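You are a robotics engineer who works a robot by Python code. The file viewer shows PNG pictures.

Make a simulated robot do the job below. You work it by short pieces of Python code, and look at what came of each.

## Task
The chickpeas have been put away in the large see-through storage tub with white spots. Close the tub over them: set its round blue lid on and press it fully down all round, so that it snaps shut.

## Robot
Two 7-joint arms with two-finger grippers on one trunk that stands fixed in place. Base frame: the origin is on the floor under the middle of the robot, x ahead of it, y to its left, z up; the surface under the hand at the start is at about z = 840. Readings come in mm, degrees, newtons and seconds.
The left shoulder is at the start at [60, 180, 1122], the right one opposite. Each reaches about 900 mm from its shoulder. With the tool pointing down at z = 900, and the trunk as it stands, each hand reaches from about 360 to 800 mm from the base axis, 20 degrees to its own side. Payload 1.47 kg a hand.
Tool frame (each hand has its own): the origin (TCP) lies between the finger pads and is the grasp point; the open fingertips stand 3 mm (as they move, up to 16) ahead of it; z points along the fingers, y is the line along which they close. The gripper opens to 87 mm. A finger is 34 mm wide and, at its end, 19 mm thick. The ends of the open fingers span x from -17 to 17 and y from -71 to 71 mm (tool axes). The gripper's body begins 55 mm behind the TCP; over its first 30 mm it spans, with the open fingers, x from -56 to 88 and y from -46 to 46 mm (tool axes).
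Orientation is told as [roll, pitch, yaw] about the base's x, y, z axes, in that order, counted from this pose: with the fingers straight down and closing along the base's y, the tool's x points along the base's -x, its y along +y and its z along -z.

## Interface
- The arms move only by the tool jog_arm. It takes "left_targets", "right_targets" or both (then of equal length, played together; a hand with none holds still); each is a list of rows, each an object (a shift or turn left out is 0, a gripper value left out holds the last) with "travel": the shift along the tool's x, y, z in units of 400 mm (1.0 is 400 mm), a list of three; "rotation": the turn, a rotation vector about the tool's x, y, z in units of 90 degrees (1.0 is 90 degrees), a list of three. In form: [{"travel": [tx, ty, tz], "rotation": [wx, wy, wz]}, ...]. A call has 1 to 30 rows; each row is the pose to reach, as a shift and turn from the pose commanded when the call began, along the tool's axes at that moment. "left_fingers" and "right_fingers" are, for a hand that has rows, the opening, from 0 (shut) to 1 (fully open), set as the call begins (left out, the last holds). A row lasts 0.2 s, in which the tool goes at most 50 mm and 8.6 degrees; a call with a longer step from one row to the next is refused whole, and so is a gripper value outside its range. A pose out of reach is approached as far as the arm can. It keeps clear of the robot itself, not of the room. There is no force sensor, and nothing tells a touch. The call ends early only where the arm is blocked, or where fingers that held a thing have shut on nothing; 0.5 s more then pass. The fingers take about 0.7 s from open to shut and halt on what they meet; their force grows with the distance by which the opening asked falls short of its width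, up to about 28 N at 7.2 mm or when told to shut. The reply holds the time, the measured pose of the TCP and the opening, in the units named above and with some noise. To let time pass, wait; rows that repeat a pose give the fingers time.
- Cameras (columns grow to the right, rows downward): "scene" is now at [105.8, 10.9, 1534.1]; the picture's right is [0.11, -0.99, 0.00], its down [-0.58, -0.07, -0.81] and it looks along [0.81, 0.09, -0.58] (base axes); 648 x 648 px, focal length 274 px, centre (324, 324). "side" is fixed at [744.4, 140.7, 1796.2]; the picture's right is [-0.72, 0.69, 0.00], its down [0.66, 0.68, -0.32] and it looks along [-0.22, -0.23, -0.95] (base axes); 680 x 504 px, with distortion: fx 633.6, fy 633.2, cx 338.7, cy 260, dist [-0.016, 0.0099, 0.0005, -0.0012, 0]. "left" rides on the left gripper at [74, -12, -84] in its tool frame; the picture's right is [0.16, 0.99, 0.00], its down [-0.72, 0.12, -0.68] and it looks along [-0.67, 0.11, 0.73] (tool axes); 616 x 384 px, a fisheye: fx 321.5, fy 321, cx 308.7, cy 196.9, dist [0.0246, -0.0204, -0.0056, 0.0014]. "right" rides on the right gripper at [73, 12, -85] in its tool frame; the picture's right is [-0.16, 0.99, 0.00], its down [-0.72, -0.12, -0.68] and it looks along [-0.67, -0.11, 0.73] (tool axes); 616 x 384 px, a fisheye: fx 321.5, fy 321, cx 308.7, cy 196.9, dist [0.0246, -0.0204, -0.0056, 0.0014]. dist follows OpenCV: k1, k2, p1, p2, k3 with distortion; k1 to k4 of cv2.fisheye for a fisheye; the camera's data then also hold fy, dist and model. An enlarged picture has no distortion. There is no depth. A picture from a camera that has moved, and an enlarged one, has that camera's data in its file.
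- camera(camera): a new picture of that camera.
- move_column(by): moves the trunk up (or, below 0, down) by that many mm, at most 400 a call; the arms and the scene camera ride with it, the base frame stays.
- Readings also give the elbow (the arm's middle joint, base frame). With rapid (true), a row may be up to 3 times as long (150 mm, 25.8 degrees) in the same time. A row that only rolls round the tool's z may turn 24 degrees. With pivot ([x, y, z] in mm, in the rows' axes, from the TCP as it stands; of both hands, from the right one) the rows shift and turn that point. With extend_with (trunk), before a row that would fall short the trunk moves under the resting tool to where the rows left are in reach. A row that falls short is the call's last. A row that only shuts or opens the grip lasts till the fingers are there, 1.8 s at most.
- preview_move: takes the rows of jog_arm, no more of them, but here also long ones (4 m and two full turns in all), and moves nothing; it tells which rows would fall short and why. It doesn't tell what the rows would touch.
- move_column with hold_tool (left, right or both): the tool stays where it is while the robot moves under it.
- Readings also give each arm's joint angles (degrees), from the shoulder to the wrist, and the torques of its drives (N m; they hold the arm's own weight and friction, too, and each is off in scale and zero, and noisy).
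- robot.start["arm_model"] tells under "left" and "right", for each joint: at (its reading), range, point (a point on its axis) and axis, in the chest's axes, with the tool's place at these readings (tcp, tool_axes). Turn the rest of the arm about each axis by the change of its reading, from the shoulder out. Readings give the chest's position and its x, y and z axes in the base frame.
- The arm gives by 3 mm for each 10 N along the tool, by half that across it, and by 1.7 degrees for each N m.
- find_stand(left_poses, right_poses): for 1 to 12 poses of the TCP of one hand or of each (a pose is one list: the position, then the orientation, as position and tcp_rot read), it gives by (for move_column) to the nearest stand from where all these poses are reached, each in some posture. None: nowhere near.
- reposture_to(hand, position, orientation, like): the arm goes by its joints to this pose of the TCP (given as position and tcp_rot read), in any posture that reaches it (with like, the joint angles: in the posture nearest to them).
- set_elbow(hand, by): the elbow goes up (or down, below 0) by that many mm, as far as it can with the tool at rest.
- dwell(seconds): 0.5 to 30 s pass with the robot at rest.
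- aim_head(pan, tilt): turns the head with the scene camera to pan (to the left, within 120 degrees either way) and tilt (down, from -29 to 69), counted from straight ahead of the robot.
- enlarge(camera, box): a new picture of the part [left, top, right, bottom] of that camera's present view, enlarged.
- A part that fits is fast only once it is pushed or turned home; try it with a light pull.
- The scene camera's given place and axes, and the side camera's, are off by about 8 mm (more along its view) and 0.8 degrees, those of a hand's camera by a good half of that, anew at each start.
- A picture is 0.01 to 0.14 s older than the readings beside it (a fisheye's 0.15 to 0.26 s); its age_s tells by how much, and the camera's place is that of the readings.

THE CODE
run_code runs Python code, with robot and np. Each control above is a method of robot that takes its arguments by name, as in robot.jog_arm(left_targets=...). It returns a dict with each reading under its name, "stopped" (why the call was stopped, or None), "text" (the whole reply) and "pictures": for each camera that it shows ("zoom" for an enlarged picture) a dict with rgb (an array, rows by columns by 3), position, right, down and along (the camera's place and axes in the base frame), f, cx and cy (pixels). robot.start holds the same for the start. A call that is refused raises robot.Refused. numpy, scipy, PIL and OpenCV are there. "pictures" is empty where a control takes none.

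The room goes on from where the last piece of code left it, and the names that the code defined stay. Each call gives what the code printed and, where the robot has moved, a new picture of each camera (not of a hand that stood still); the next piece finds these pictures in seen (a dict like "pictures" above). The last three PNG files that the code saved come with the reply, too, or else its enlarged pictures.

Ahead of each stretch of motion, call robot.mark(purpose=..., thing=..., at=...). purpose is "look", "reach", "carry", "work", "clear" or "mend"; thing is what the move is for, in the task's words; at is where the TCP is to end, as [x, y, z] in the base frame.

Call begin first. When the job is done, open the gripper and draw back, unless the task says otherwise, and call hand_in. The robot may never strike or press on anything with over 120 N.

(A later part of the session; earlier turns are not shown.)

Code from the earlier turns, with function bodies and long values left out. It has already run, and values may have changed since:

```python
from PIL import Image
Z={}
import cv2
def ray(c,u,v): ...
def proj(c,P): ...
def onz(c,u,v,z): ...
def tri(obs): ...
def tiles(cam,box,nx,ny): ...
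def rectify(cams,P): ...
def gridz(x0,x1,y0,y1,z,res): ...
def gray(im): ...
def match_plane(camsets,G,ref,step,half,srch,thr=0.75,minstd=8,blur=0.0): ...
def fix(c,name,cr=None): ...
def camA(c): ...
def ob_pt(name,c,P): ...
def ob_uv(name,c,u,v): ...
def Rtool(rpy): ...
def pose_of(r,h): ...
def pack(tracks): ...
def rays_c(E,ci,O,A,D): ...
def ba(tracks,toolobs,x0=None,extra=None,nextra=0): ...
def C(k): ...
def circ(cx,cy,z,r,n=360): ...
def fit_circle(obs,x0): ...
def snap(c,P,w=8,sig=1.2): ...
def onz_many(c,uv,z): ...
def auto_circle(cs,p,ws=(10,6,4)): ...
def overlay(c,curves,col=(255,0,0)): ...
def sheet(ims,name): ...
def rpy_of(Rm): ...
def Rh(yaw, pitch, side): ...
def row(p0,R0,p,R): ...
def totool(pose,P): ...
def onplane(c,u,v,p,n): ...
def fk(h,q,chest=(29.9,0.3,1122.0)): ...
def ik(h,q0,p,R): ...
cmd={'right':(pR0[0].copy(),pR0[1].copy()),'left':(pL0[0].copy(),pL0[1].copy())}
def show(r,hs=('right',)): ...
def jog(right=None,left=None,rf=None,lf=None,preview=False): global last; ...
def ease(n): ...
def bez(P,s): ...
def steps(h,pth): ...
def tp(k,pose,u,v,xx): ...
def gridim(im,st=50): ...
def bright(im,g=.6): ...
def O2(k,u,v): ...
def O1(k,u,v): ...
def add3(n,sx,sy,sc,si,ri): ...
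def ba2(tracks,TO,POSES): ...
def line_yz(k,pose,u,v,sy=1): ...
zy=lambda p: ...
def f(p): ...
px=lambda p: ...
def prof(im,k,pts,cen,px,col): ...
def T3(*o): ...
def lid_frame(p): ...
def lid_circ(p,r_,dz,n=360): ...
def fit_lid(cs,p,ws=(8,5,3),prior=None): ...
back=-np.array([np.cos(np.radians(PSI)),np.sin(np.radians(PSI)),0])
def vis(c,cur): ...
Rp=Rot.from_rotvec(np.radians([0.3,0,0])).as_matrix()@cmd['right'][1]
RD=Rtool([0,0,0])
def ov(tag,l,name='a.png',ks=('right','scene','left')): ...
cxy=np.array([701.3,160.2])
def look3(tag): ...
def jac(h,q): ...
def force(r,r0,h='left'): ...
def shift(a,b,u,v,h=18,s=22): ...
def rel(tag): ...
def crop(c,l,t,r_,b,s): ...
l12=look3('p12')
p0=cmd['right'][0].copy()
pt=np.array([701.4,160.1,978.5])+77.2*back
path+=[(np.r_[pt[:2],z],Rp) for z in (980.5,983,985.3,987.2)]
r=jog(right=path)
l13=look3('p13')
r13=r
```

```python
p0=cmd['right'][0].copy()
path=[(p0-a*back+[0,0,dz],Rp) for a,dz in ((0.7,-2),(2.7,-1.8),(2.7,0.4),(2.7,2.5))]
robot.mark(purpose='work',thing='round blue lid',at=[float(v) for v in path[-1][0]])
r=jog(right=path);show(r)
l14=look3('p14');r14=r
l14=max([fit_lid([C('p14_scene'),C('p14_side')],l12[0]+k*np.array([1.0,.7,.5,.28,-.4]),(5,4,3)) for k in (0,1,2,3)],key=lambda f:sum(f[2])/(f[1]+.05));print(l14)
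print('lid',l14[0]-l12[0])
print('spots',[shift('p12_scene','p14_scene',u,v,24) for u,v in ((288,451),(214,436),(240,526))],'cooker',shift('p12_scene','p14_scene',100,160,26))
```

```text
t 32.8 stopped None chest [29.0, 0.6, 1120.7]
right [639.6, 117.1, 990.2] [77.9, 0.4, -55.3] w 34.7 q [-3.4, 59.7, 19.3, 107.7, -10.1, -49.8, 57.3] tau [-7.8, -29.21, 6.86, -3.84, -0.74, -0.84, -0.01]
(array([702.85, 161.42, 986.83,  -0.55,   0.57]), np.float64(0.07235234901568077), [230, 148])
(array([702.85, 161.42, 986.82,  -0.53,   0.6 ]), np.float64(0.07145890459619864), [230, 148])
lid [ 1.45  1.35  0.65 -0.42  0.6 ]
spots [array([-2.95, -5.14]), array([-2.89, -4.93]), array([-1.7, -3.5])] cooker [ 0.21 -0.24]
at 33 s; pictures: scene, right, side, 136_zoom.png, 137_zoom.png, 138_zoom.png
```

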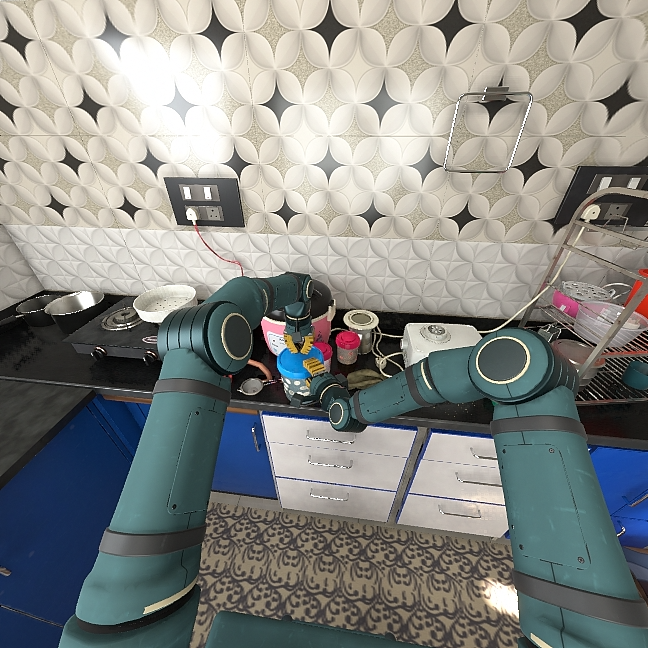

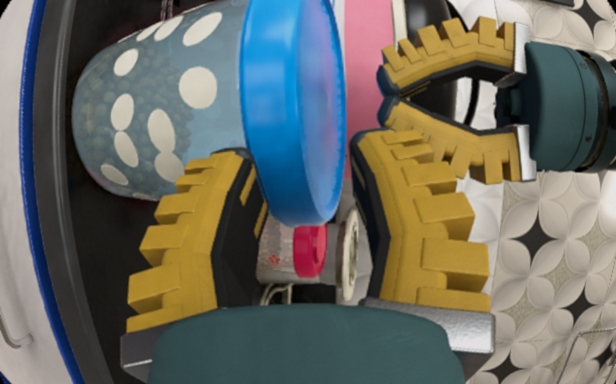

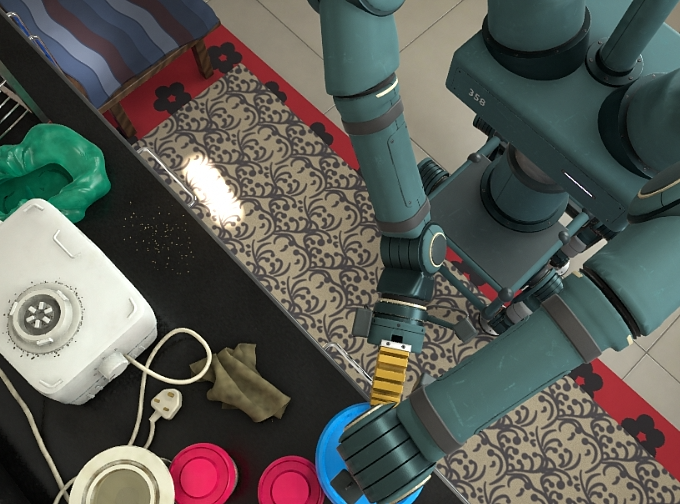

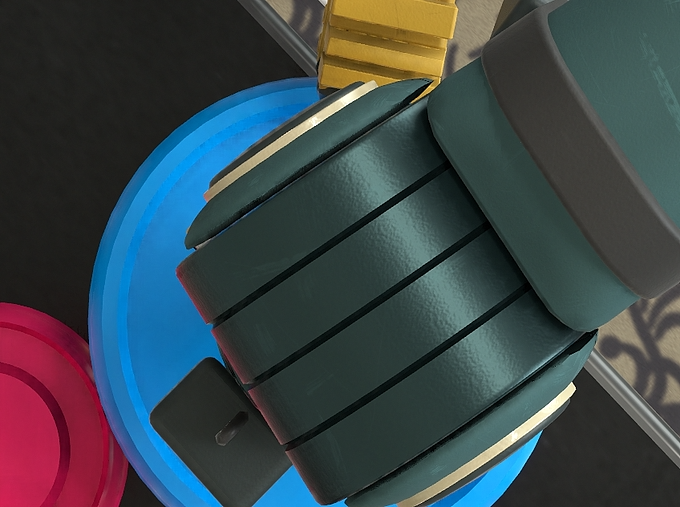

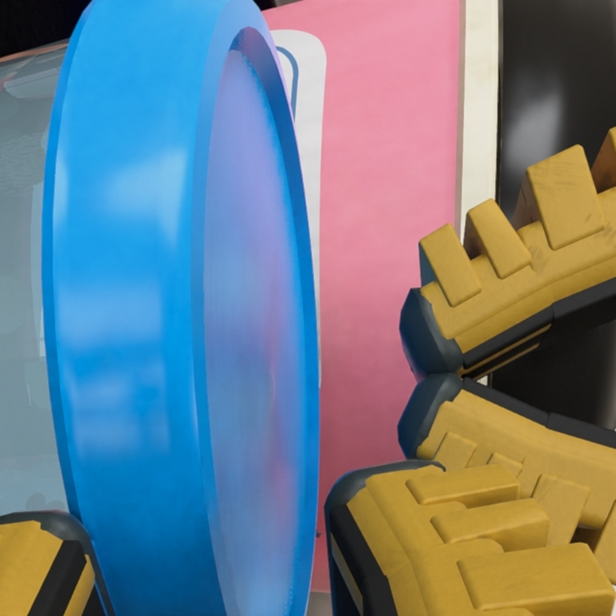

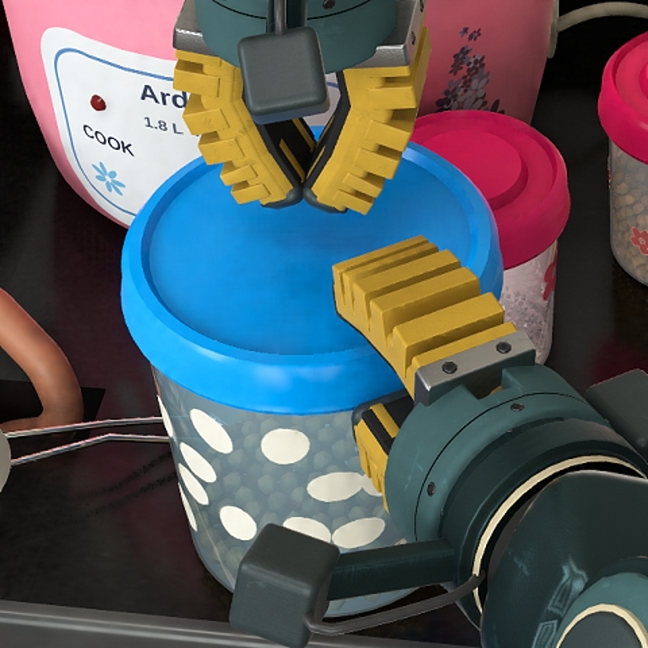

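```python
p0=cmd['right'][0].copy()
pe=p0+150*back+[0,-15,-6]
robot.mark(purpose='clear',thing='round blue lid',at=[float(v) for v in pe])
r=jog(right=[(p0+1.5*back+[0,0,-3],Rp),(p0+6*back+[0,0,-6],Rp)])
p1_=cmd['right'][0].copy();pl0=cmd['left'][0].copy()
pr=[(bez([p1_,p1_+70*back,pe],s),Rp) for s in ease(9)]
pl=[(bez([pl0,pl0+[0,10,75],[615,235,1125]],s),RD) for s in ease(9)]
print(steps('right',pr),steps('left',pl))
r=jog(right=pr,left=pl,rf=1,lf=1);show(r,('right','left'))
l15=look3('p15');print('lid vs pressed',l15[0]-l12[0])
print('spots',[shift('p12_scene','p15_scene',u,v,24) for u,v in ((288,451),(214,436),(240,526))],'tab',shift('p12_scene','p15_scene',412,399,14))
```

```text
(np.float64(22.47110355479261), np.float64(0.0)) (np.float64(23.619516553908618), np.float64(0.0))
t 35.9 stopped None chest [29.1, 0.4, 1120.6]
right [517.3, 16.9, 984.0] [78.0, 0.3, -54.9] w 86.9 q [6.7, 49.5, 16.6, 136.5, -19.4, -66.7, 57.9] tau [-6.49, -21.63, 5.56, -1.41, -0.86, -0.63, 0.07]
left [615.9, 234.5, 1125.7] [0.0, 0.0, 0.0] w 87.4 q [-4.9, 32.5, -5.1, 78.2, -18.4, 70.5, 7.0] tau [-9.88, -18.55, 1.82, -9.48, -0.05, 0.07, 0.13]
(array([701.63, 160.36, 986.04,  -0.12,  -0.02]), np.float64(0.07027367379549077), [352, 295])
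lid vs pressed [ 0.23  0.29 -0.13 -0.02 -0.03]
spots [array([-1.17, -0.71]), array([-1.18, -0.81]), array([-1.16, -0.81])] tab [-1.  -0.6]
at 36 s; pictures: scene, right, left, side, 142_zoom.png, 143_zoom.png, 144_zoom.png
```

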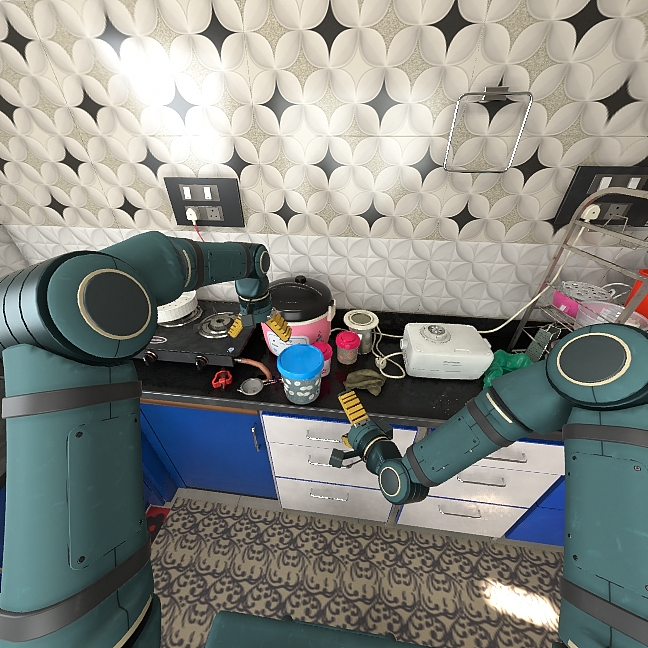

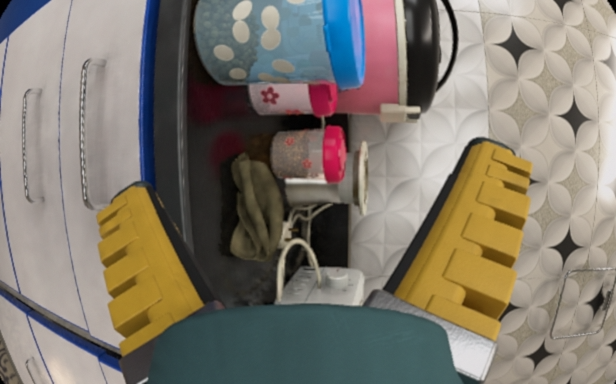

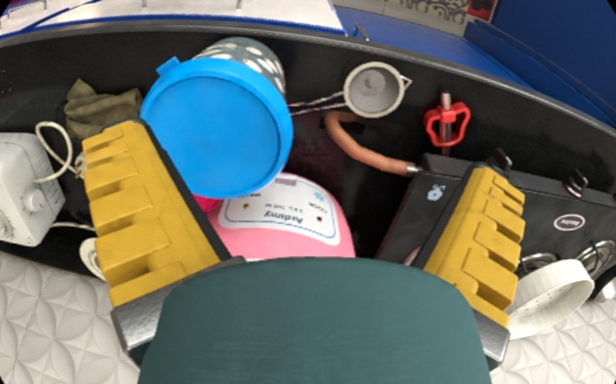

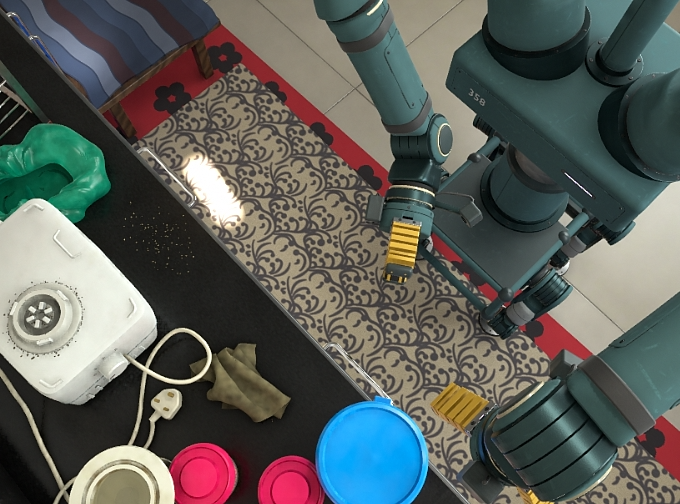

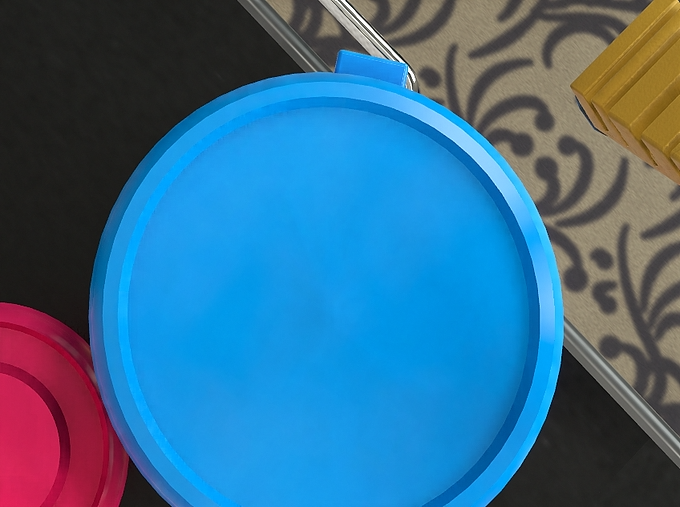

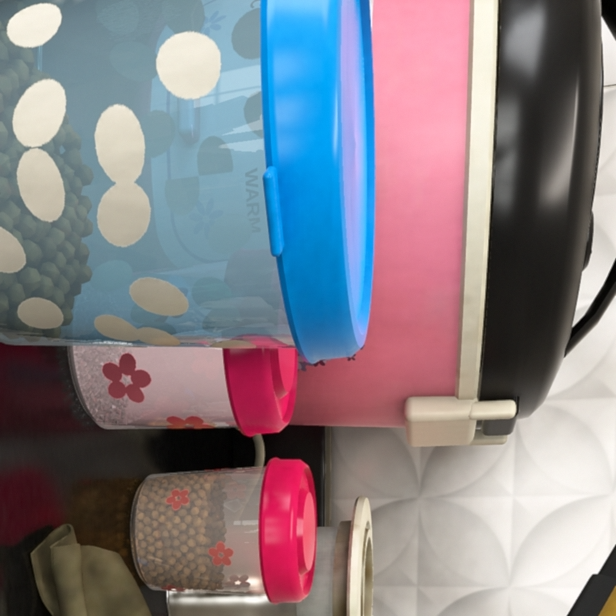

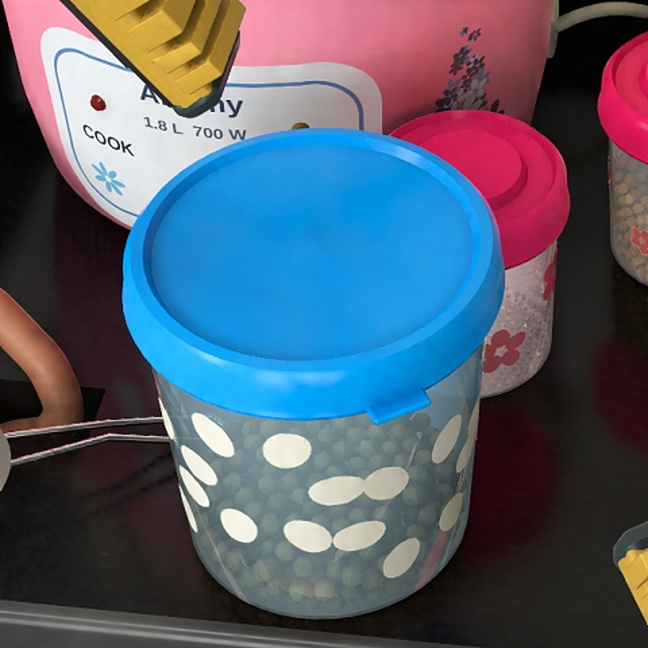

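Request:
hand_in()

```text
Handed in.
```

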